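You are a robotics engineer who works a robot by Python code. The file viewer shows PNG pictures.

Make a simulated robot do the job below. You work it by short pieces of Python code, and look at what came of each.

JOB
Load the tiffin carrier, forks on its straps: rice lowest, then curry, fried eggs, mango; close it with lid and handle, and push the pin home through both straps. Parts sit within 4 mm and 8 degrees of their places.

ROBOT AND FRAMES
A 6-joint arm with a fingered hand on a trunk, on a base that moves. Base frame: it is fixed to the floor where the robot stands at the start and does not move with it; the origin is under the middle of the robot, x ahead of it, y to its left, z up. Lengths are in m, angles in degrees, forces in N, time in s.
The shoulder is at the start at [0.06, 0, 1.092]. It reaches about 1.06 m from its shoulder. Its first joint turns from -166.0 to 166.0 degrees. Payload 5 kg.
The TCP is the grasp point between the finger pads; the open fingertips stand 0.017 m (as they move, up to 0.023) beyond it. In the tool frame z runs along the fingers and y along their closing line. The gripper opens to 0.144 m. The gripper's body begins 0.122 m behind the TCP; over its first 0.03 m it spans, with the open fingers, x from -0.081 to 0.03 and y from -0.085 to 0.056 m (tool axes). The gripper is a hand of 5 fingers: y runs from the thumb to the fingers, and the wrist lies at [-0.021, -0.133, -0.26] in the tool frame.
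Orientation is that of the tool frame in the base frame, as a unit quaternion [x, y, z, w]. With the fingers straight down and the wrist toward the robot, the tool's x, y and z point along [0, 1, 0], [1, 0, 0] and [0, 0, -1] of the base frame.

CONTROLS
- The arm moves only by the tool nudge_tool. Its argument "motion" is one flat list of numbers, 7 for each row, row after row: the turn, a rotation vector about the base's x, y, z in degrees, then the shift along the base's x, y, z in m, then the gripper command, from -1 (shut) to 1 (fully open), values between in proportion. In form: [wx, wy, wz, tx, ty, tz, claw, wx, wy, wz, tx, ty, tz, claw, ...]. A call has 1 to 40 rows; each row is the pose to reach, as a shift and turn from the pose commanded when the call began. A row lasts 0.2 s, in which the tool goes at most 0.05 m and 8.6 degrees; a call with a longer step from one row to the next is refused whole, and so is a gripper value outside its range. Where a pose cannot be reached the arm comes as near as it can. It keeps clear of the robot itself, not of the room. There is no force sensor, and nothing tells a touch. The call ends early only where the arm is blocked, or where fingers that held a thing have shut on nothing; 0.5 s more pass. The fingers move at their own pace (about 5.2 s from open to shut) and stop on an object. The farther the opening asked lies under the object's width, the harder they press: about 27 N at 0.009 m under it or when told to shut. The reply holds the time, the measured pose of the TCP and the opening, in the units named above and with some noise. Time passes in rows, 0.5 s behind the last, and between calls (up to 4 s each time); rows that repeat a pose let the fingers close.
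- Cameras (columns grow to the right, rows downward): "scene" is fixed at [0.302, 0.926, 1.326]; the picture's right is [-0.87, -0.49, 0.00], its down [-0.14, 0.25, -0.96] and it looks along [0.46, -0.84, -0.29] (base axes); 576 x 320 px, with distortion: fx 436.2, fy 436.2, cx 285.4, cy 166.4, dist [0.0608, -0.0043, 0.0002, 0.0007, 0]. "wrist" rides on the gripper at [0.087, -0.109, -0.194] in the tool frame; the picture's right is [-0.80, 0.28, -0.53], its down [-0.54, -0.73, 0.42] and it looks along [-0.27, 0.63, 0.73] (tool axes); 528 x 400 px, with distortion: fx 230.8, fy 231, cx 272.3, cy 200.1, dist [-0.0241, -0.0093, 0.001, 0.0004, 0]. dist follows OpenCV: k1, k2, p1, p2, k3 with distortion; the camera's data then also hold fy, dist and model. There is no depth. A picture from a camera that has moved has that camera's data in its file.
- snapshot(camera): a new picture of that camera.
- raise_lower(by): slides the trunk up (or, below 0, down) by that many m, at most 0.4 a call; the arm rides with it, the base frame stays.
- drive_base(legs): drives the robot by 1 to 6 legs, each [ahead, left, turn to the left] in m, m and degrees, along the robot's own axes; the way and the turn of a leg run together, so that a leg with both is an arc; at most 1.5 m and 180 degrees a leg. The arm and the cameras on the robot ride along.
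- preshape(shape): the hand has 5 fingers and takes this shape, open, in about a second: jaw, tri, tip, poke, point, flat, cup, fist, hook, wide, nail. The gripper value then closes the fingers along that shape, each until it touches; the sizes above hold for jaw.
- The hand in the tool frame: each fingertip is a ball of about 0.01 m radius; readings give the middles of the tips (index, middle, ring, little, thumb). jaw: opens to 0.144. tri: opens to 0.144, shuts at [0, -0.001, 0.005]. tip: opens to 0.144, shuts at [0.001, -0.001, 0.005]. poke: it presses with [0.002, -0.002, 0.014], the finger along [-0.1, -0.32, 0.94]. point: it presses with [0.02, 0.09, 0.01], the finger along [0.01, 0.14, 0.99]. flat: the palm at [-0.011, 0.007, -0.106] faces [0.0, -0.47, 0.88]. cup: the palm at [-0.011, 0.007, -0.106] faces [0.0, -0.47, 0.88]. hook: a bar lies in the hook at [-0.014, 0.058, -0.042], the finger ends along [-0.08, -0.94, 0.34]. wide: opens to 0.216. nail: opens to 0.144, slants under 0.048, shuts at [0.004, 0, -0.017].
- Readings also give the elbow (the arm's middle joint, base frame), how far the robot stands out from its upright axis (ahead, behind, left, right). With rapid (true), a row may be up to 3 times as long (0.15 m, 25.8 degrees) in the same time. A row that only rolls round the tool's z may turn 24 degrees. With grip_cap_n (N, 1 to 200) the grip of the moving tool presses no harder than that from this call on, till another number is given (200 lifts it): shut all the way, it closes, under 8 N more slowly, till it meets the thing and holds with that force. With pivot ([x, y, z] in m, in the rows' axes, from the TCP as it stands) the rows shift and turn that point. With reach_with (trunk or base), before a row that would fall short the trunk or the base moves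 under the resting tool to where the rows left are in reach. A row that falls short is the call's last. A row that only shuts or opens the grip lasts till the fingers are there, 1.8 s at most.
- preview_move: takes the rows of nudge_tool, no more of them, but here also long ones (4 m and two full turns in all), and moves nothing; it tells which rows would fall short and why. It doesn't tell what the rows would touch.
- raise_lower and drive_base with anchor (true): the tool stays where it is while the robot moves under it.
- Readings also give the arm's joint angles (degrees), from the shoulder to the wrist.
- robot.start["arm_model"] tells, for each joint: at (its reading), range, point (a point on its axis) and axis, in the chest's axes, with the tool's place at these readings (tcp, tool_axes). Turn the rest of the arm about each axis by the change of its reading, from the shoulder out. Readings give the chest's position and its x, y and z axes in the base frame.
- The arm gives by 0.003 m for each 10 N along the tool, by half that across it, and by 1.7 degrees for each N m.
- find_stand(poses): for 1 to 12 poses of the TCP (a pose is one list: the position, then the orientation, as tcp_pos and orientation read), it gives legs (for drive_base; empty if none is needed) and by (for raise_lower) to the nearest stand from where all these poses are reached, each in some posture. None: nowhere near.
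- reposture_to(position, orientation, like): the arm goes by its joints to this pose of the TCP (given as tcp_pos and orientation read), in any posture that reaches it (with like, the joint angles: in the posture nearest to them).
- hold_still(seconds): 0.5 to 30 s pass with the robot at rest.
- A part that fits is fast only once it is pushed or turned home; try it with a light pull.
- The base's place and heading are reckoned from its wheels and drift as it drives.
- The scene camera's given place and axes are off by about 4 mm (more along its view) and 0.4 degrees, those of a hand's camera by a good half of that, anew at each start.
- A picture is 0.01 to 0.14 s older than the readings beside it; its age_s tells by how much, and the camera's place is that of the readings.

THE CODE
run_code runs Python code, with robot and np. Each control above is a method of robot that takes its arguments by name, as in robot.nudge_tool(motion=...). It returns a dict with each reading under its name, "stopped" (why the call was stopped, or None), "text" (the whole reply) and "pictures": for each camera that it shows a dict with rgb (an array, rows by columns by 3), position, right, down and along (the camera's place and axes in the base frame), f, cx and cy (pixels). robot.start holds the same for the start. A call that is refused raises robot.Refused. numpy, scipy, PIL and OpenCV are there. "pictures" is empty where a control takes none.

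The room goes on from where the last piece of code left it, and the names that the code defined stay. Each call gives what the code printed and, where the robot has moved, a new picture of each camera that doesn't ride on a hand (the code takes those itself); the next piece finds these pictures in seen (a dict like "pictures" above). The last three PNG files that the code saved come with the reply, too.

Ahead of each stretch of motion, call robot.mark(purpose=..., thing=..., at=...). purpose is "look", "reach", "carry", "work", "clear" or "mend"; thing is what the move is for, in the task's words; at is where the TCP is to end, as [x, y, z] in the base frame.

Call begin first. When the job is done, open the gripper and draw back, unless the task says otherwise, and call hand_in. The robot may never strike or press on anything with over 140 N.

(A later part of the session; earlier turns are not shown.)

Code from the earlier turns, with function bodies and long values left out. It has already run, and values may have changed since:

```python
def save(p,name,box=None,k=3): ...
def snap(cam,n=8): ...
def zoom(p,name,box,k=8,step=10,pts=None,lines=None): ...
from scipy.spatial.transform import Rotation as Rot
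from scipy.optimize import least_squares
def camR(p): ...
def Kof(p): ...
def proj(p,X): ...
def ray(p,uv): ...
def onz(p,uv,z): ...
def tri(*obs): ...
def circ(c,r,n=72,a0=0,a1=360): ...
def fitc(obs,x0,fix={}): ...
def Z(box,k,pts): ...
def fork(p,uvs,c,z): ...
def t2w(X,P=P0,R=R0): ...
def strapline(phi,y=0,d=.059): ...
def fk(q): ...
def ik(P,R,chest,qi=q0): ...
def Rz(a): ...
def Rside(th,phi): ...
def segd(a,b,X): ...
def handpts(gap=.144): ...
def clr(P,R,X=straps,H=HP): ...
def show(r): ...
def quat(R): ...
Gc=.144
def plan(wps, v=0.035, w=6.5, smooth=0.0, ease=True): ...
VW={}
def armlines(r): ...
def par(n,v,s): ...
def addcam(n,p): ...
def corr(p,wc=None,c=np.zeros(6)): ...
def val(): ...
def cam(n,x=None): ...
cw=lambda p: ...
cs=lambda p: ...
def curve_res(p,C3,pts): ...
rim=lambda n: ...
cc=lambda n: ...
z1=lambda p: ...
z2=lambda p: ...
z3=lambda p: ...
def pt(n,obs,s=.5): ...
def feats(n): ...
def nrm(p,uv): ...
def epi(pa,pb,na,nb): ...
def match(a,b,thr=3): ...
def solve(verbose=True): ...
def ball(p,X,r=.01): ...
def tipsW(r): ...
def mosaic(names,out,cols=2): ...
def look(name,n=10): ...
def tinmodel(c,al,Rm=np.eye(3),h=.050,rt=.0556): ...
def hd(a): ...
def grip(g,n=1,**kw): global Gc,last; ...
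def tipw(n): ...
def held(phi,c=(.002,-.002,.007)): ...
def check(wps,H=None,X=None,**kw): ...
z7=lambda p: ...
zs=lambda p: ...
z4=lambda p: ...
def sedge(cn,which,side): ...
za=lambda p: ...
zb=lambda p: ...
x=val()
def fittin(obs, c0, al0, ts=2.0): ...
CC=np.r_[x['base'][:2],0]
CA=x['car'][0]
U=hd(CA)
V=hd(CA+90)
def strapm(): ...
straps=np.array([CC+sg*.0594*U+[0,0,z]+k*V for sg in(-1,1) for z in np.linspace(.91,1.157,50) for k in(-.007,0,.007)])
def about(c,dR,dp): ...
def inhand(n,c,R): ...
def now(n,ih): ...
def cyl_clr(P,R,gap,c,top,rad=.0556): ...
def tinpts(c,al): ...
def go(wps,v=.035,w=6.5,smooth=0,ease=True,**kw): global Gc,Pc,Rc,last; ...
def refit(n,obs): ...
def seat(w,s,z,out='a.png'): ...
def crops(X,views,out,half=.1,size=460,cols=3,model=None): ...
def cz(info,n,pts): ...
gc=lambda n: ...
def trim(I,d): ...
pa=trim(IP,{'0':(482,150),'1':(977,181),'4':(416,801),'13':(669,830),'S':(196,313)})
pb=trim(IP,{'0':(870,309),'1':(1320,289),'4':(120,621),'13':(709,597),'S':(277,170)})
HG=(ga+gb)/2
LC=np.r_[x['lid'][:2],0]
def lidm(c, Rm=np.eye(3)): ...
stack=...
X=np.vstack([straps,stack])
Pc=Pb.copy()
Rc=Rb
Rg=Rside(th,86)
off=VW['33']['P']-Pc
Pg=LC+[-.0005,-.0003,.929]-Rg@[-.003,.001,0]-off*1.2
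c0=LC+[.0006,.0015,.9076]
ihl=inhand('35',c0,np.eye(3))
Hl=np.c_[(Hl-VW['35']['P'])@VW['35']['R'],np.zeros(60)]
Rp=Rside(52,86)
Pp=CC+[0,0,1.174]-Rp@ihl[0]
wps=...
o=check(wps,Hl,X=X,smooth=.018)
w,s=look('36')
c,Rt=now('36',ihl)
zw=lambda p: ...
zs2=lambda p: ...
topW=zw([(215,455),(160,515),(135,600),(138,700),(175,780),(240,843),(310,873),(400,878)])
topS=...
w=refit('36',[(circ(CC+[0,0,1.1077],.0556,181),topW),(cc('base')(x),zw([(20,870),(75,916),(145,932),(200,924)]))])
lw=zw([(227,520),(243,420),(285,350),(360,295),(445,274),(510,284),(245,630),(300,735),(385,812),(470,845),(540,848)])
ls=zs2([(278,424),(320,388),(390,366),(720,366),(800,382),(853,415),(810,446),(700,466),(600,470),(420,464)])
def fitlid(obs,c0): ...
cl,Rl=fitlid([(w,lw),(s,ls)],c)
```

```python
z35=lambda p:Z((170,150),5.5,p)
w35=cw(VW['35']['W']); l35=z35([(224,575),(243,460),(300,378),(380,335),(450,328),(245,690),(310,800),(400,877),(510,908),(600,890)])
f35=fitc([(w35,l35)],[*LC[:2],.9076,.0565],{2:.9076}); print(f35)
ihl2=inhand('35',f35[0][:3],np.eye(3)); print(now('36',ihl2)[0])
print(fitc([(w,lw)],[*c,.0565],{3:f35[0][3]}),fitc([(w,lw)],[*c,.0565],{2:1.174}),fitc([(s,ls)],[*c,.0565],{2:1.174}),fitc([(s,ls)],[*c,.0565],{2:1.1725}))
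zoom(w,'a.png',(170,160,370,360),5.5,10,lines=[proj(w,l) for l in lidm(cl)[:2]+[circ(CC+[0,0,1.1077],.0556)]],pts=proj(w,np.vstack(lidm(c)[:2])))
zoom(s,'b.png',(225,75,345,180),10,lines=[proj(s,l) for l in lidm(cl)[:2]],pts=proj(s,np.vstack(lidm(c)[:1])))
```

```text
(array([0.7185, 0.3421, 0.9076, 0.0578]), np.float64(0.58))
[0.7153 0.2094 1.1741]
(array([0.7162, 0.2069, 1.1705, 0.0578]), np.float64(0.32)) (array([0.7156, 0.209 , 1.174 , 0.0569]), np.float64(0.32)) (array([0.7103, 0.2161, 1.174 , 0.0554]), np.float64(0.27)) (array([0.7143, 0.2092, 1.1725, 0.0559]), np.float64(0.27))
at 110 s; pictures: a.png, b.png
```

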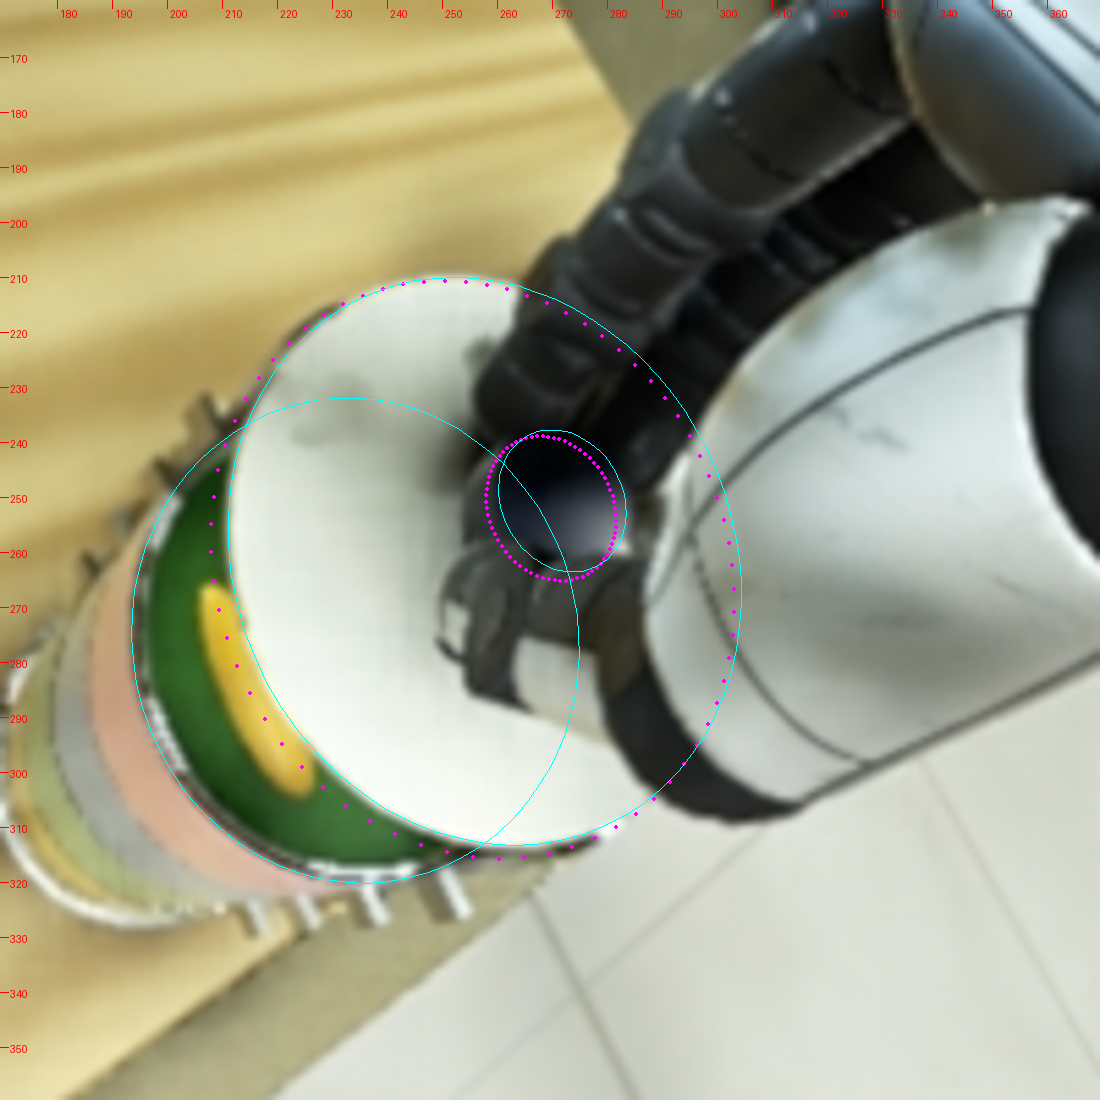

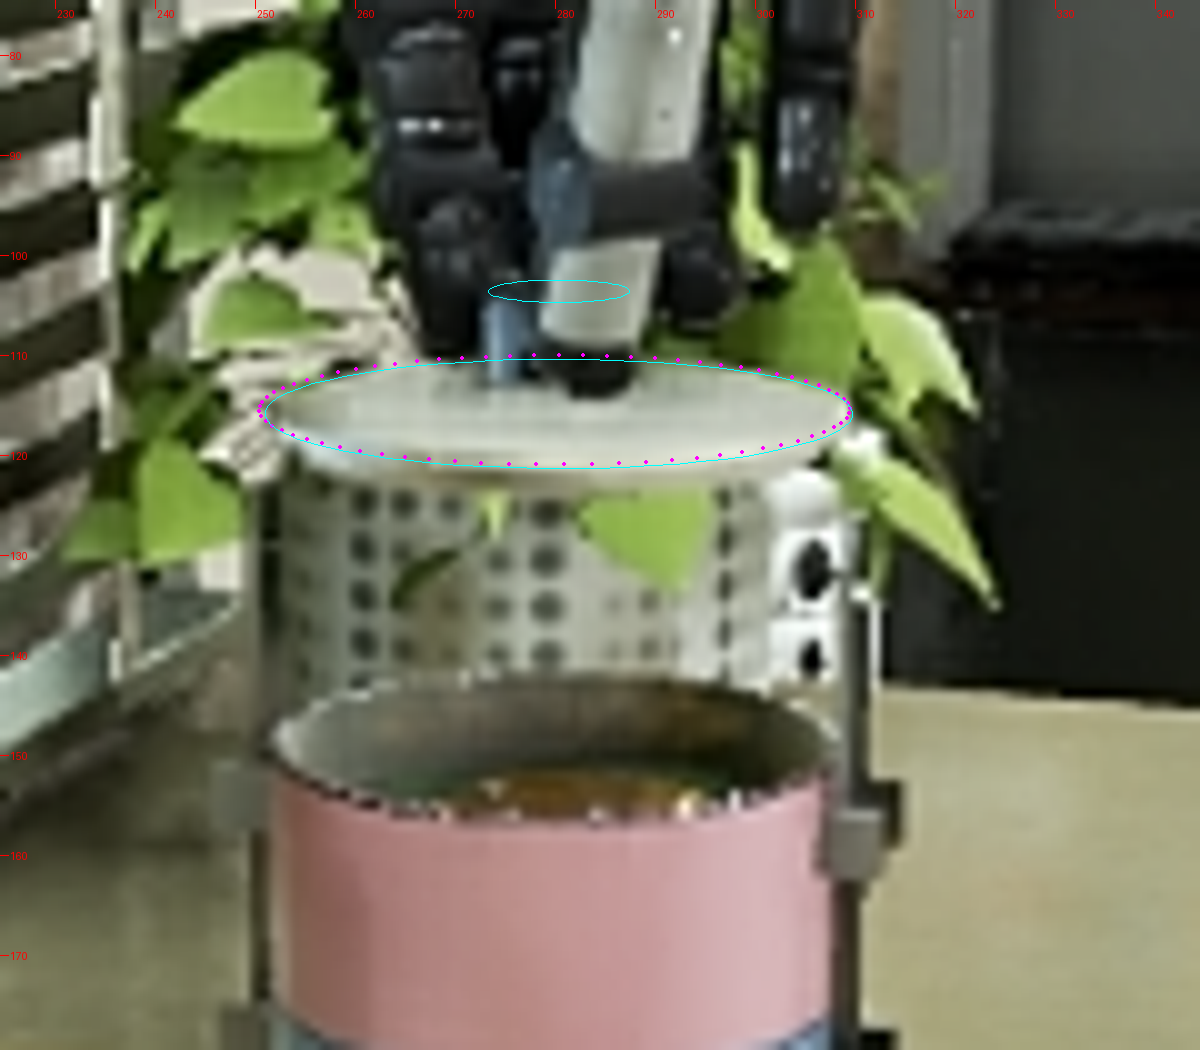

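```python
P=Pc+.0025*V-.0005*U
go([(P+[0,0,-.007],Rc,Gc),(P+[0,0,-.054],Rc,Gc)],v=.011)
w,s=look('37'); c,Rt=now('37',ihl); print(c)
zoom(w,'a.png',(190,195,320,335),8,10,lines=[proj(w,circ(CC+[0,0,1.1077],.0556))])
zoom(s,'b.png',(235,110,325,180),12)
```

```text
rows 7 t 112.0 tcp [0.7165, 0.2176, 1.1435] err mm [1.2 1.4 0.2] gap 0.0192 q [-6.9, -3.3, 0.0, 105.0, -45.7, 60.7, 43.0] chest [0.1029, 0.2184, 1.0908]
meas-cmd mm [[1.2, 1.4, 0.2], [1.8, 0.8, -0.3], [2.6, 0.9, -0.2]] rot [-0.08 -0.09 -0.22]
[0.714  0.2155 1.1199]
at 112 s; pictures: scene, a.png, b.png
```

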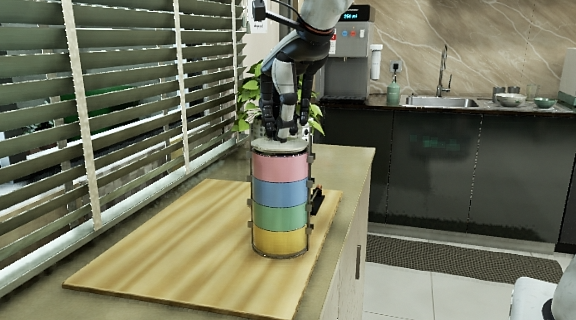

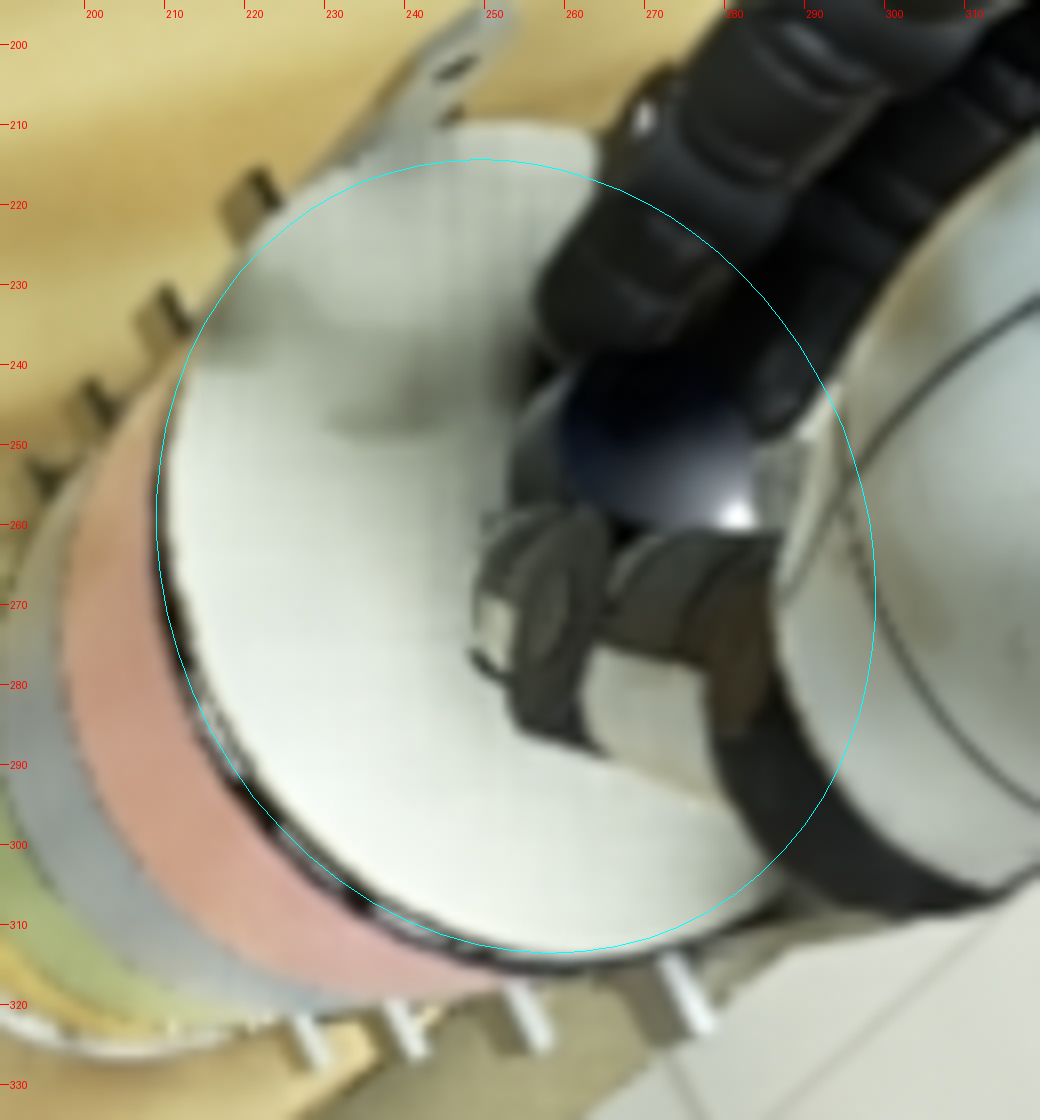

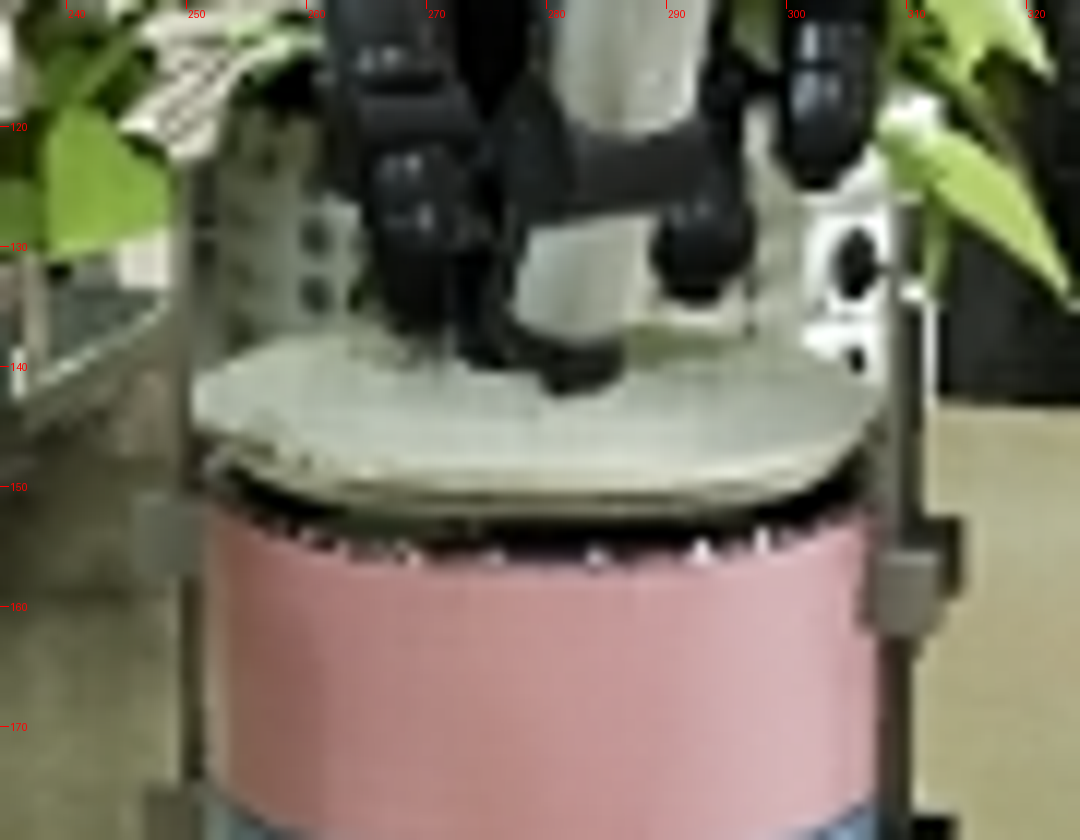

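```python
z37=lambda p:Z((190,195),8,p); s37=lambda p:Z((235,110),12,p)
rp=z37([(152,520),(158,620),(195,735),(270,848),(360,925),(460,966),(560,980),(640,970)])
w=refit('37',[(circ(CC+[0,0,1.1077],.0556,181),rp)])
lp=z37([(172,470),(180,580),(225,715),(300,825),(400,905),(500,945),(580,953),(660,945),(500,121),(575,127),(280,212),(200,335)])
lsx=s37([(192,405),(240,358),(320,335),(830,358),(888,405),(830,455),(720,484),(560,494),(400,482),(280,452)])
print(fitc([(w,rp)],[*CC[:2],1.1077,.0556],{2:1.1077,3:.0556}))
print(fitc([(w,lp)],[*c,.0565],{2:1.119}))
cl,Rl=fitlid([(w,lp),(s,lsx)],c)
```

```text
refit mm [ 2.6 -0.9  0.1] deg [-0.04 -0.06  0.02] rms0 4.05 rms 0.98
(array([0.7138, 0.2126, 1.1077, 0.0556]), np.float64(0.17))
(array([0.7168, 0.2117, 1.119 , 0.0568]), np.float64(0.26))
[0.7166 0.2121 1.1194] tilt [-0.0681 -1.0869] r 56.42661059685969 sd [0.25 0.52 0.54 0.7  0.58 0.34] off 2.528117879866272 -1.2110240678402244
at 112 s; pictures: none, as the robot has not moved
```

```python
P=Pc-.0017*U+.0008*V
go([(P+[0,0,-.002],Rc,Gc),(P+[0,0,-.0115],Rc,Gc)],v=.003)
w,s=look('38'); c,Rt=now('38',ihl); print(c,VW['38']['tips'])
zoom(w,'a.png',(190,195,320,335),8,10,lines=[proj(w,circ(CC+[0,0,1.1107],.0565))])
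zoom(s,'b.png',(235,110,325,180),12)
```

```text
rows 7 t 113.6 tcp [0.7142, 0.2174, 1.1344] err mm [0.8 0.8 2.6] gap 0.0199 q [-7.0, -3.7, 0.0, 106.8, -46.2, 58.9, 44.8] chest [0.1028, 0.2185, 1.0909]
meas-cmd mm [[0.8, 0.8, 2.6], [-0.7, 1.9, 0.2], [2.5, 0.1, 2.8]] rot [-0.24 -0.37 -0.1 ]
[0.7116 0.2158 1.1097] [[ 0.0087  0.0171  0.0054]
 [-0.0159  0.0183  0.0051]
 [-0.0392  0.0146 -0.0006]
 [-0.06    0.0162 -0.0166]
 [ 0.001  -0.0228  0.004 ]]
at 114 s; pictures: scene, a.png, b.png
```

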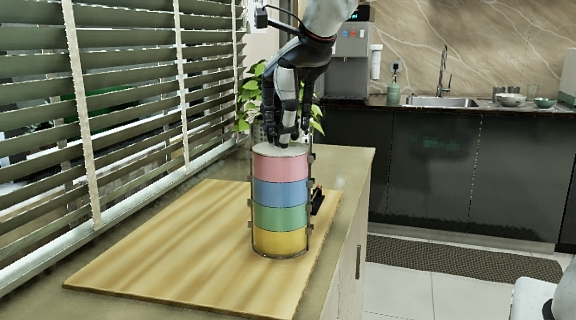

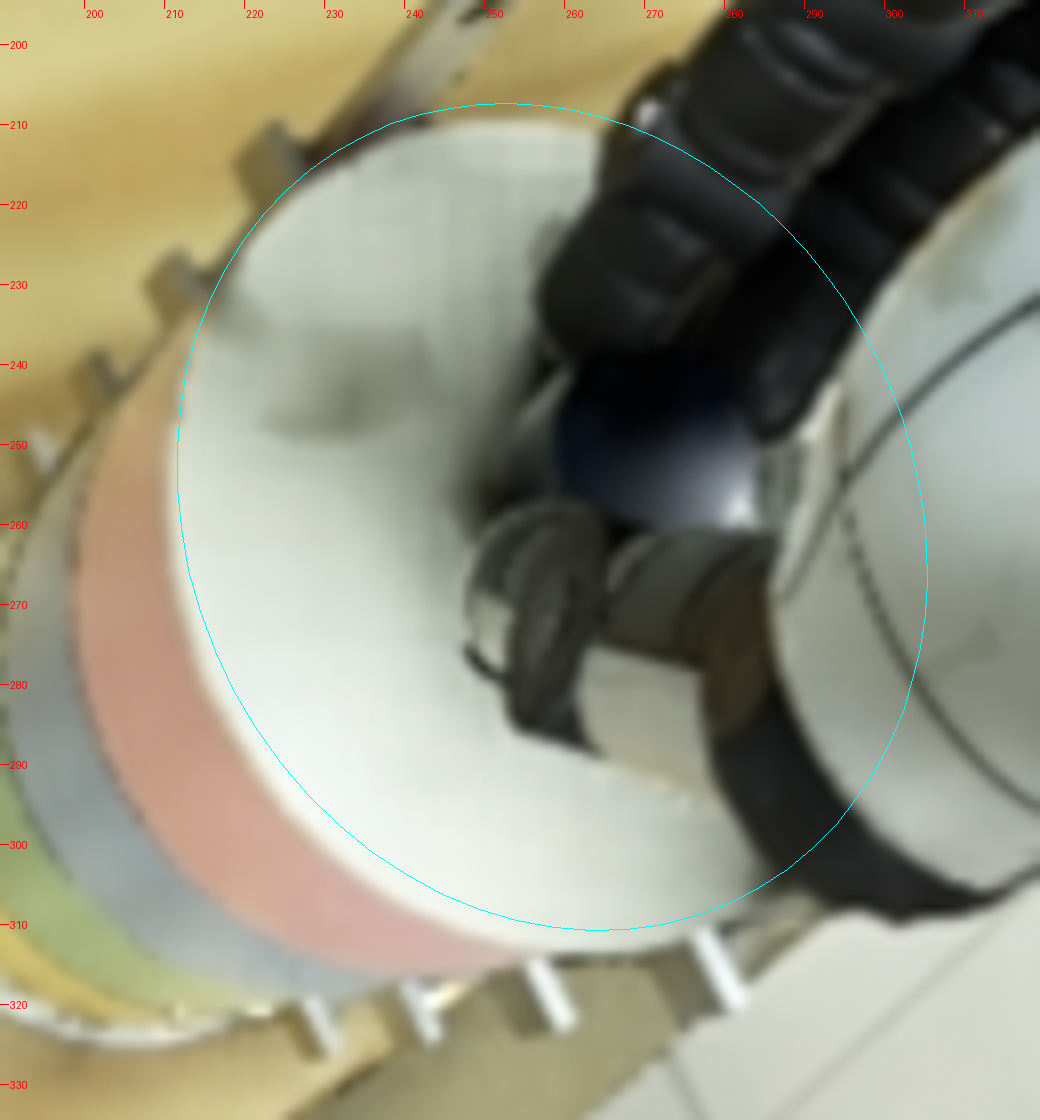

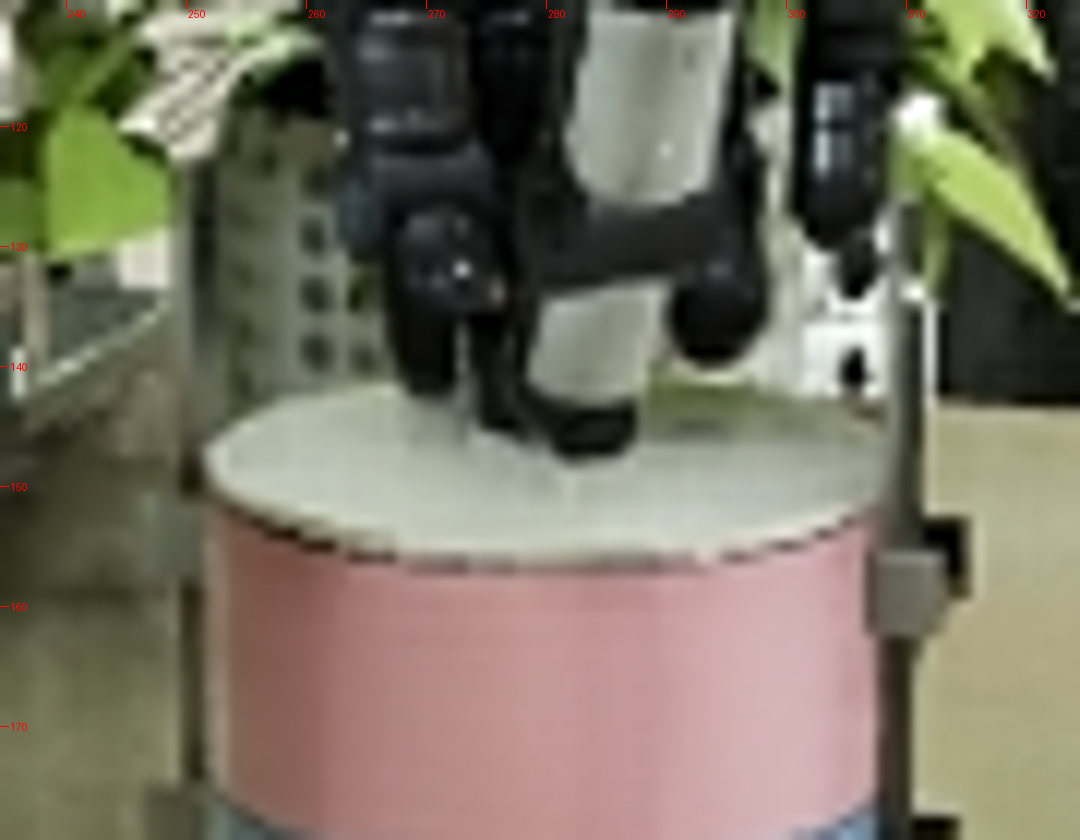

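```python
robot.mark(purpose='clear',thing='lid',at=[.714,.216,1.21])
go([(Pc+[0,0,.001],Rc,.04)],ease=False)
w,s=look('39')
zoom(s,'c.png',(235,110,325,180),12)
HA=112.9; Rg=Rside(HA,90); Pg=HG-Rg@[-.003,0,.0045]
X=np.vstack([straps,stack,circ(CC+[0,0,1.111],.057),circ(CC+[0,0,1.134],.0135)])
wps=[(Pc+[0,0,.085],Rc,.045),([.84,.01,1.19],Rside(100,90),.045),(Pg+[0,0,.10],Rg,.045),(Pg+[0,0,.04],Rg,.045)]
o=check(wps,X=X,smooth=.018); assert o[2:,0].min()>.008 and o[:,2].max()<1e-3
robot.mark(purpose='reach',thing='handle',at=Pg.tolist())
go(wps,smooth=.018)
def handm(c,R):  # c: middle of the plate's top; x along the plate
    rect=lambda x0,x1,y:np.array([[x0,-y,0],[x1,-y,0],[x1,y,0],[x0,y,0],[x0,-y,0]])
    o=[rect(-.0682,.0682,.0135),rect(.0565,.0623,.009),rect(-.0565,-.0623,.009),np.array([[-.0415,0,.047],[.0415,0,.047]])]
    return [a@R.T+c for a in o]
Hc=np.array([.8648,-.0172,.9028])
w,s=look('40')
zoom(w,'a.png',(170,160,340,340),6.5,10,lines=[proj(w,l) for l in handm(Hc,Rz(HA))])
zoom(s,'b.png',(200,60,380,270),5,lines=[ball(s,t) for t in tipw('40')])
```

```text
rows 6 t 115.9 tcp [0.714, 0.2178, 1.1347] err mm [0.6 1.2 1.9] gap 0.0434 q [-7.1, -3.6, 0.0, 106.7, -46.4, 59.3, 44.8] chest [0.1026, 0.2184, 1.0908]
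meas-cmd mm [[0.6, 1.2, 1.9], [-0.3, 0.4, 1.6], [1.6, 0.0, 1.3]] rot [-0.3  -0.22 -0.3 ]
18 rows; hand clr [0.005 0.02  0.038 0.051 0.061 0.07  0.084 0.096 0.117 0.143 0.167 0.175 0.179 0.186 0.169 0.148 0.134 0.129] 
 fore 0.208 ik 0.0 dq 13.7 wrist [-46.  59. -84.] [19. 73. 43.]
rows 18 t 120.7 tcp [0.8627, -0.0153, 0.9966] err mm [-0.7 -0.6  2.2] gap 0.0455 q [27.3, 39.8, 0.0, 67.0, 18.4, 62.3, -83.6] chest [0.1008, 0.217, 1.0917]
meas-cmd mm [[-0.7, -0.6, 2.2], [0.0, 0.7, 0.3], [-1.9, -1.6, 1.6]] rot [-0.    0.09 -0.07]
at 121 s; pictures: scene, c.png, a.png, b.png
```

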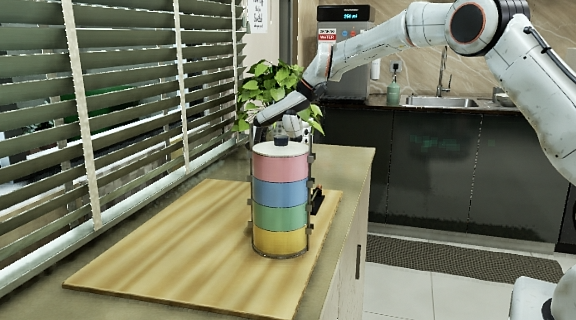

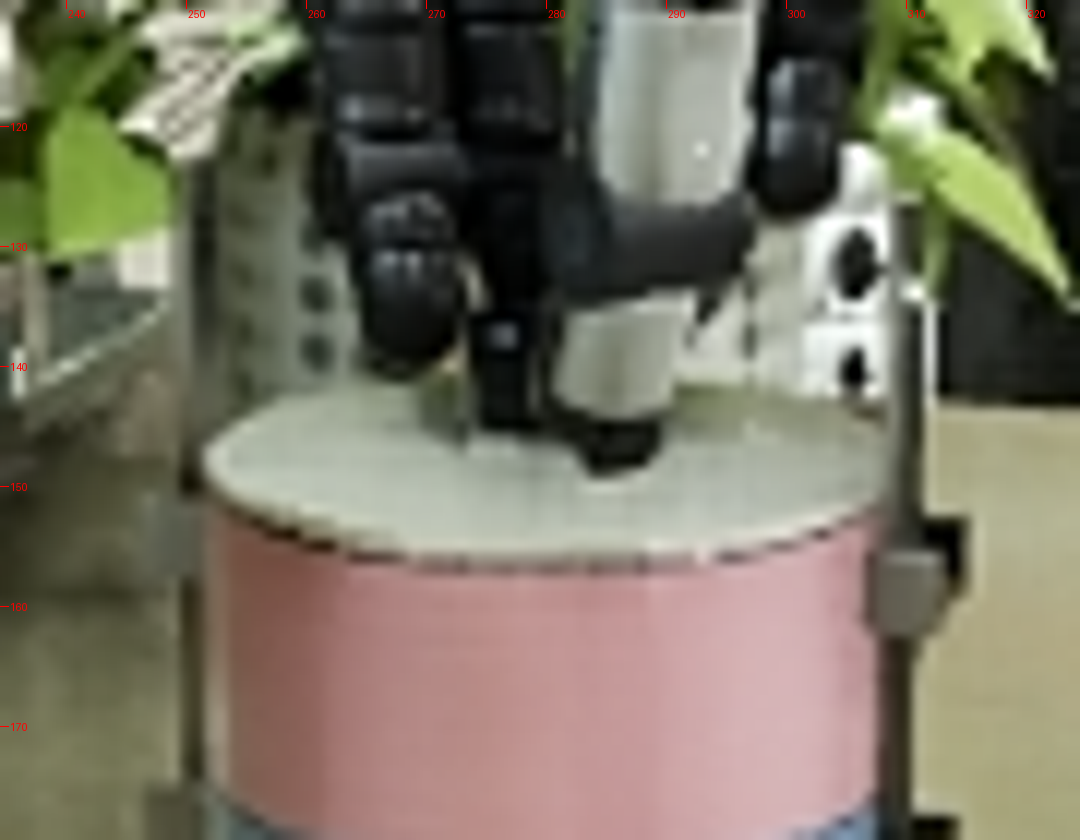

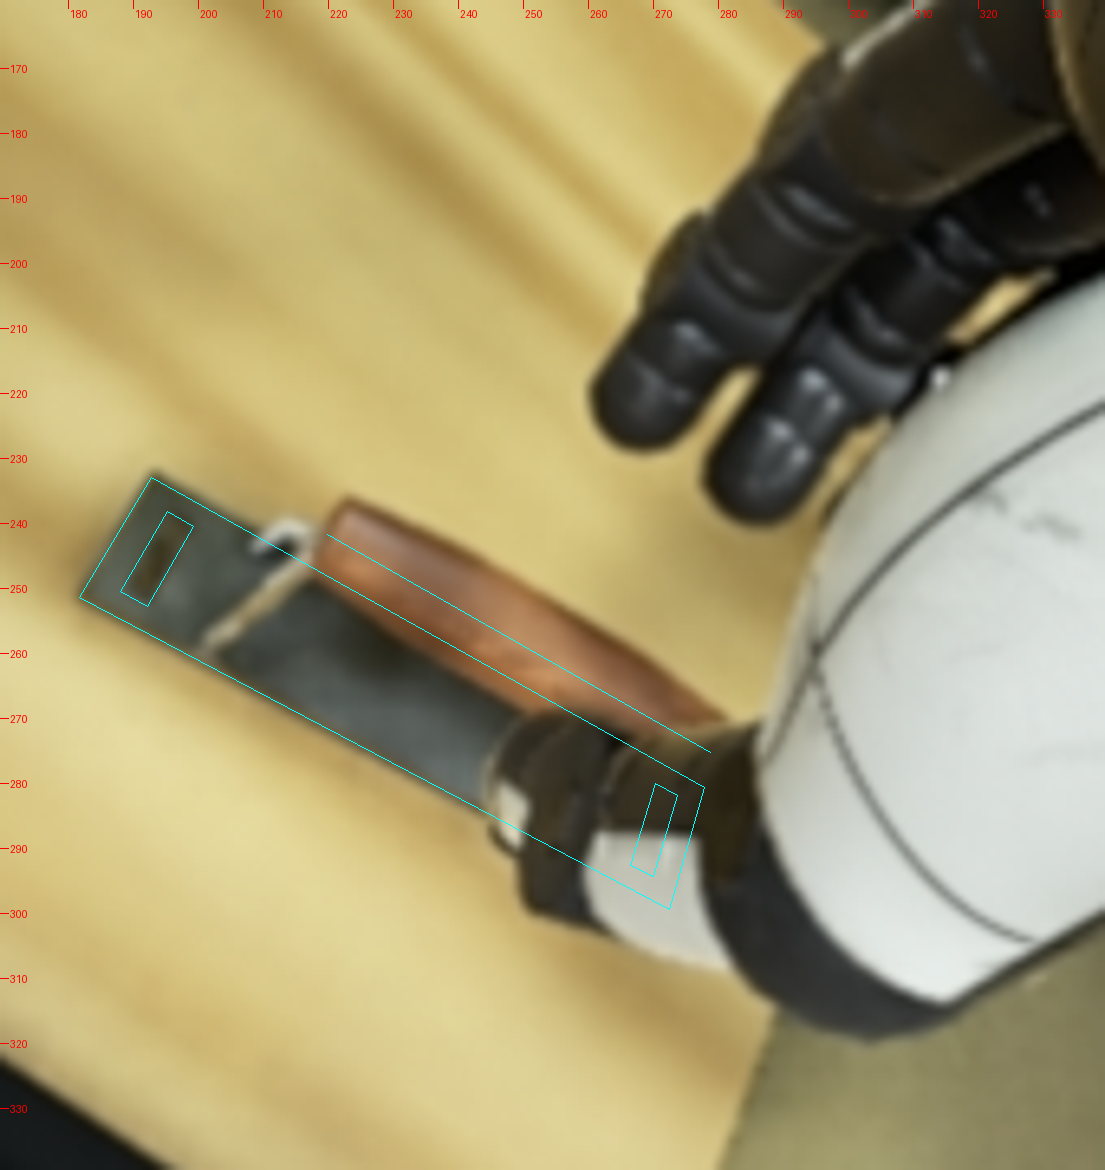

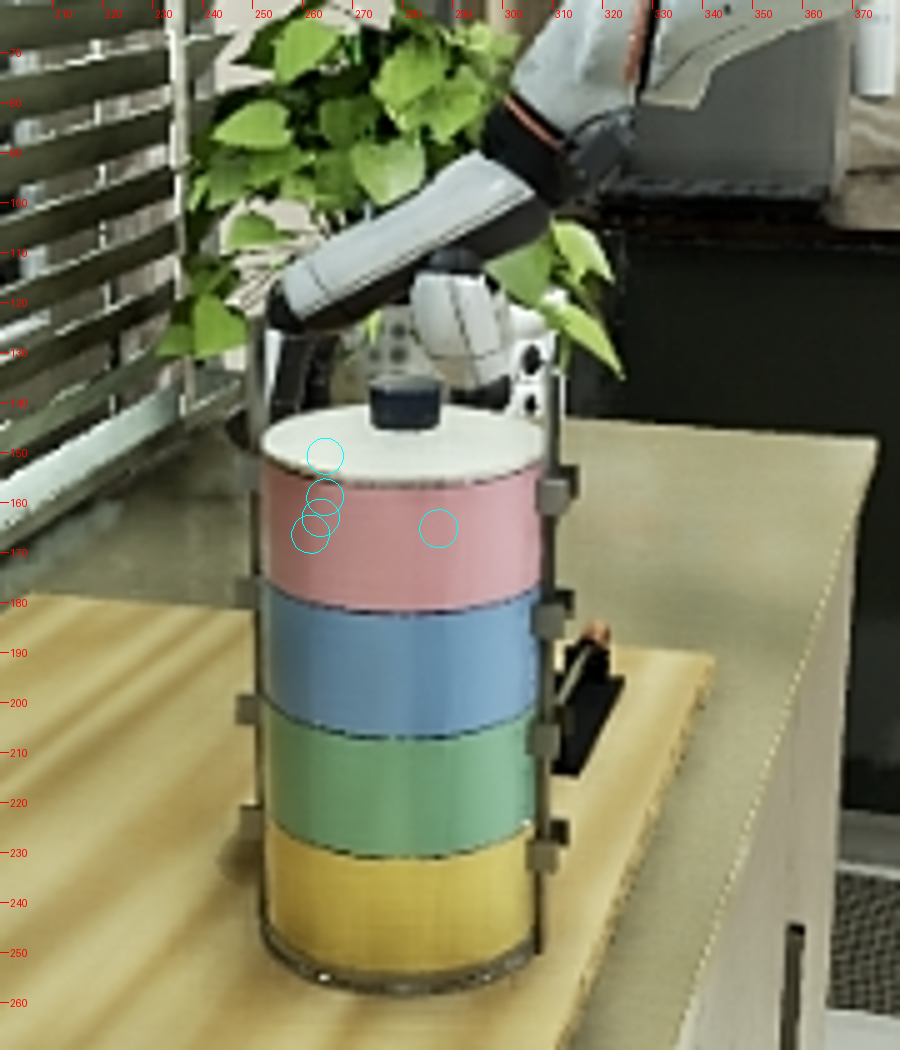

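```python
off=VW['40']['P']-Pc; print(off)
go([(Pg-off*1.2+.0005*hd(23),Rg,.034)],v=.013)
w,s=look('41'); print(tipw('41'),(HG-VW['41']['P'])@VW['41']['R'])
grip(.005,grip_cap_n=15)
w,s=look('42'); print(tipw('42'))
zoom(w,'a.png',(170,160,340,340),6.5,10,lines=[proj(w,l) for l in handm(Hc,Rz(HA))])
zoom(w,'b.png',(0,200,330,400),4,10,lines=[proj(w,np.linspace(pa,pb,8))])
```

```text
[-0.0006 -0.0003  0.0009]
rows 6 t 122.4 tcp [0.8663, -0.015, 0.9535] err mm [ 1.7 -0.8  0.1] gap 0.0333 q [27.2, 42.0, 0.0, 69.4, 22.0, 57.7, -85.6] chest [0.1008, 0.2169, 1.0917]
meas-cmd mm [[1.7, -0.8, 0.1], [0.4, 0.2, -1.0], [-1.0, -2.0, 0.5]] rot [-0.02  0.04 -0.07]
[[ 0.8862  0.0039  0.9467]
 [ 0.8951 -0.0195  0.9481]
 [ 0.906  -0.0389  0.9533]
 [ 0.9168 -0.059   0.9701]
 [ 0.8396 -0.0254  0.9488]] [-0.0024 -0.0013  0.0034]
t 123.7 None gap 0.0162 tips [[0.0081, 0.0189, 0.0065], [-0.016, 0.0181, 0.0051], [-0.0389, 0.015, 0.0006], [-0.0613, 0.0159, -0.0171], [0.001, -0.0178, 0.0041]] err [ 1.7 -0.6 -0.3]
meas-cmd mm [[1.7, -0.6, -0.3], [0.3, 0.4, -1.6], [-1.5, -1.8, -0.3]] rot [ 0.01  0.09 -0.07]
[[ 0.879   0.0002  0.9464]
 [ 0.8876 -0.0223  0.9477]
 [ 0.8936 -0.0446  0.9522]
 [ 0.9032 -0.0649  0.9699]
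 [ 0.8479 -0.0206  0.9488]]
at 124 s; pictures: scene, a.png, b.png
```

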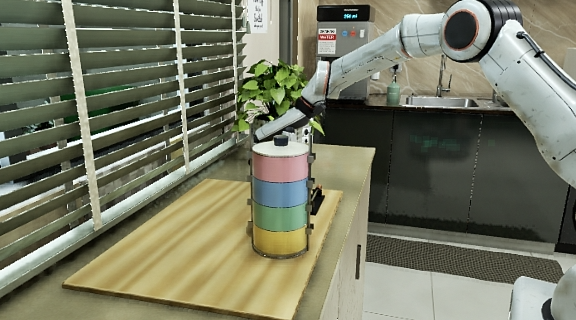

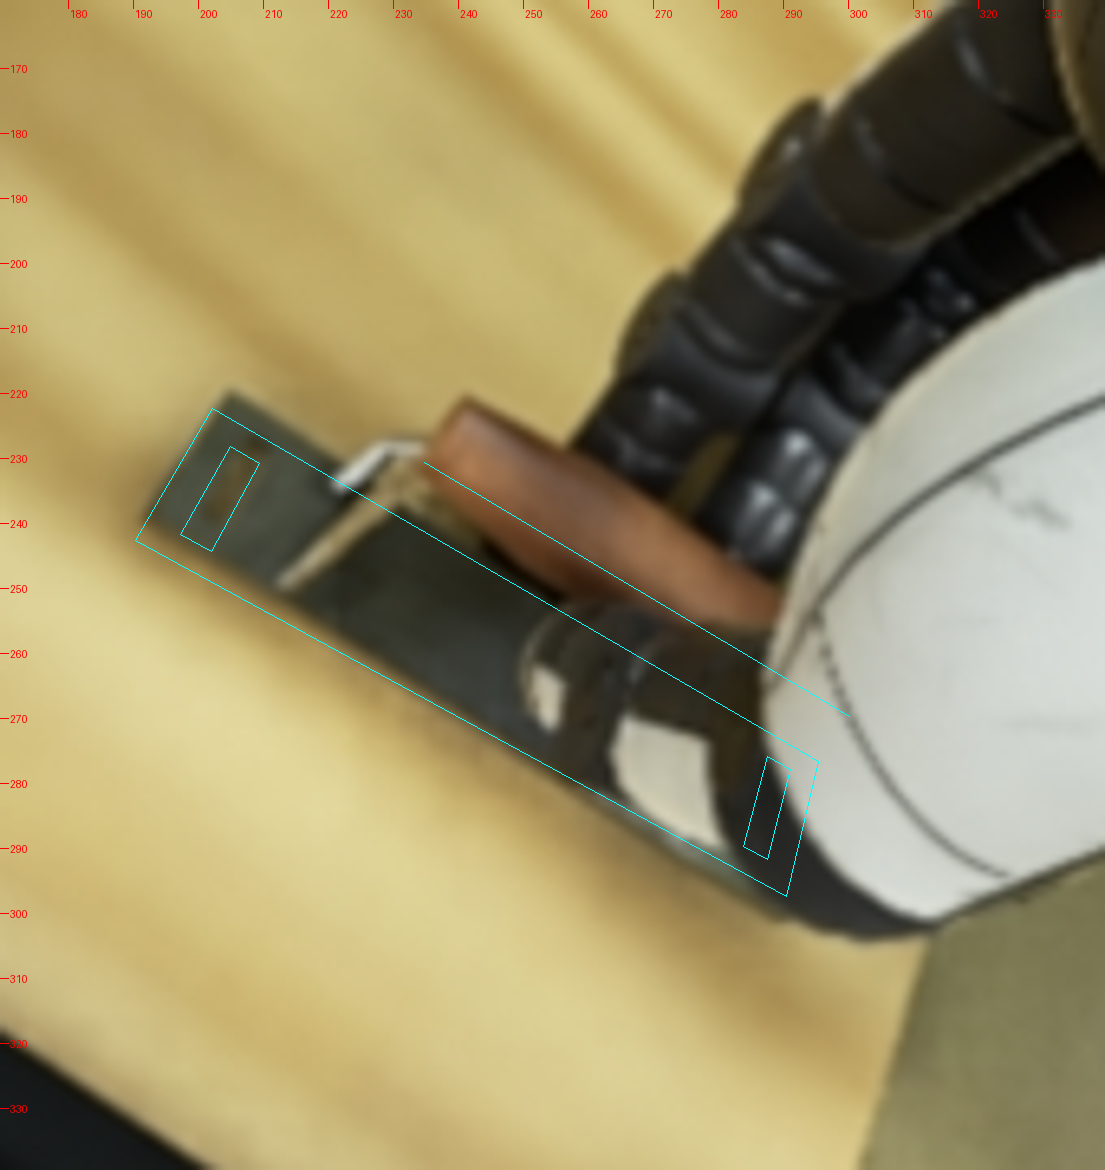

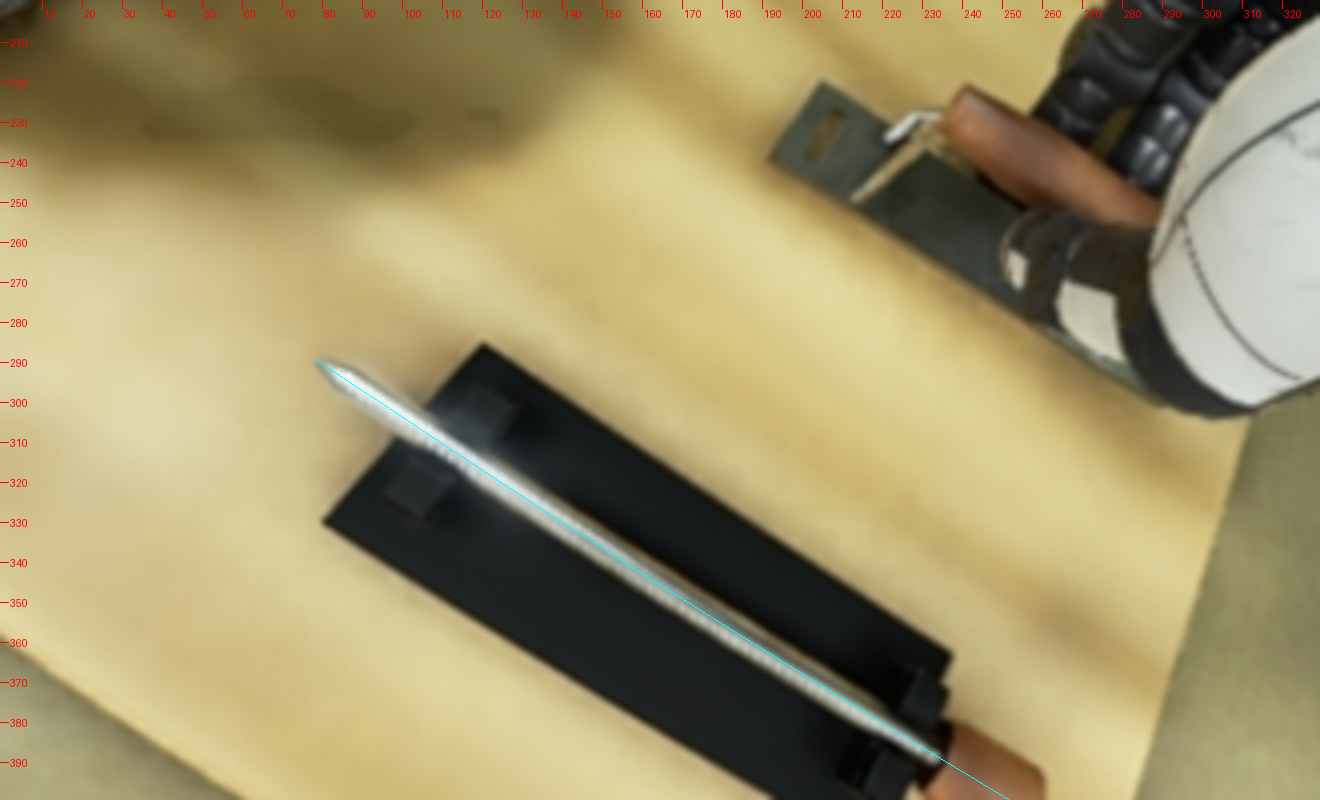

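```python
ihh=inhand('42',Hc+.0005*hd(23),Rz(110.1))
Hh=np.array([[a,b,c_] for a in np.linspace(-.068,.068,15) for b in(-.0135,0,.0135) for c_ in(-.003,)])@ihh[1].T+ihh[0]; Hh=np.c_[Hh,np.zeros(len(Hh))]
Rp=Rside(CA+2.8,90); Pp=CC+[0,0,1.171]-Rp@ihh[0]-[.001,.0005,0]
wps=[(Pc+[0,0,.06],Rc,Gc),([.81,.07,1.22],Rside(75,90),Gc),(Pp+[.005,-.01,.03],Rp,Gc),(Pp,Rp,Gc)]
o=check(wps,Hh,X=X,smooth=.018); assert o[:,0].min()>.006 and o[:,2].max()<1e-3
robot.mark(purpose='carry',thing='handle',at=(Pp-[0,0,.034]).tolist())
go(wps,smooth=.018)
w,s=look('43'); c,Rt=now('43',ihh); print(c,VW['43']['tips'])
zoom(w,'a.png',(160,190,320,340),8,10)
zoom(s,'b.png',(232,80,332,165),12)
zoom(w,'c.png',(160,190,320,340),6,10,lines=[proj(w,l) for l in handm(c,Rt)+strapm()+[circ(CC+[0,0,1.1107],.0565)]])
```

```text
21 rows; hand clr [0.116 0.125 0.136 0.133 0.121 0.109 0.098 0.086 0.084 0.087 0.08  0.07  0.06  0.052 0.045 0.04  0.037 0.038 0.034 0.02  0.011] 
 fore 0.197 ik 0.0 dq 10.4 wrist [-71.  57. -85.] [ 21. 108.  52.]
rows 21 t 128.8 tcp [0.715, 0.2137, 1.222] err mm [-0.3  1.2  0.9] gap 0.016 q [-13.2, 9.4, 0.0, 79.2, -71.0, 107.2, 51.2] chest [0.1019, 0.2173, 1.0912]
meas-cmd mm [[-0.3, 1.2, 0.9], [-0.6, 1.4, 0.6], [-0.1, -1.5, 1.3]] rot [0.04 0.19 0.2 ]
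[0.7125 0.2124 1.1716] [[ 0.0084  0.0168  0.0065]
 [-0.0149  0.0177  0.0051]
 [-0.0389  0.015   0.0006]
 [-0.0608  0.0163 -0.017 ]
 [ 0.0005 -0.0164  0.0041]]
at 129 s; pictures: scene, a.png, b.png, c.png
```

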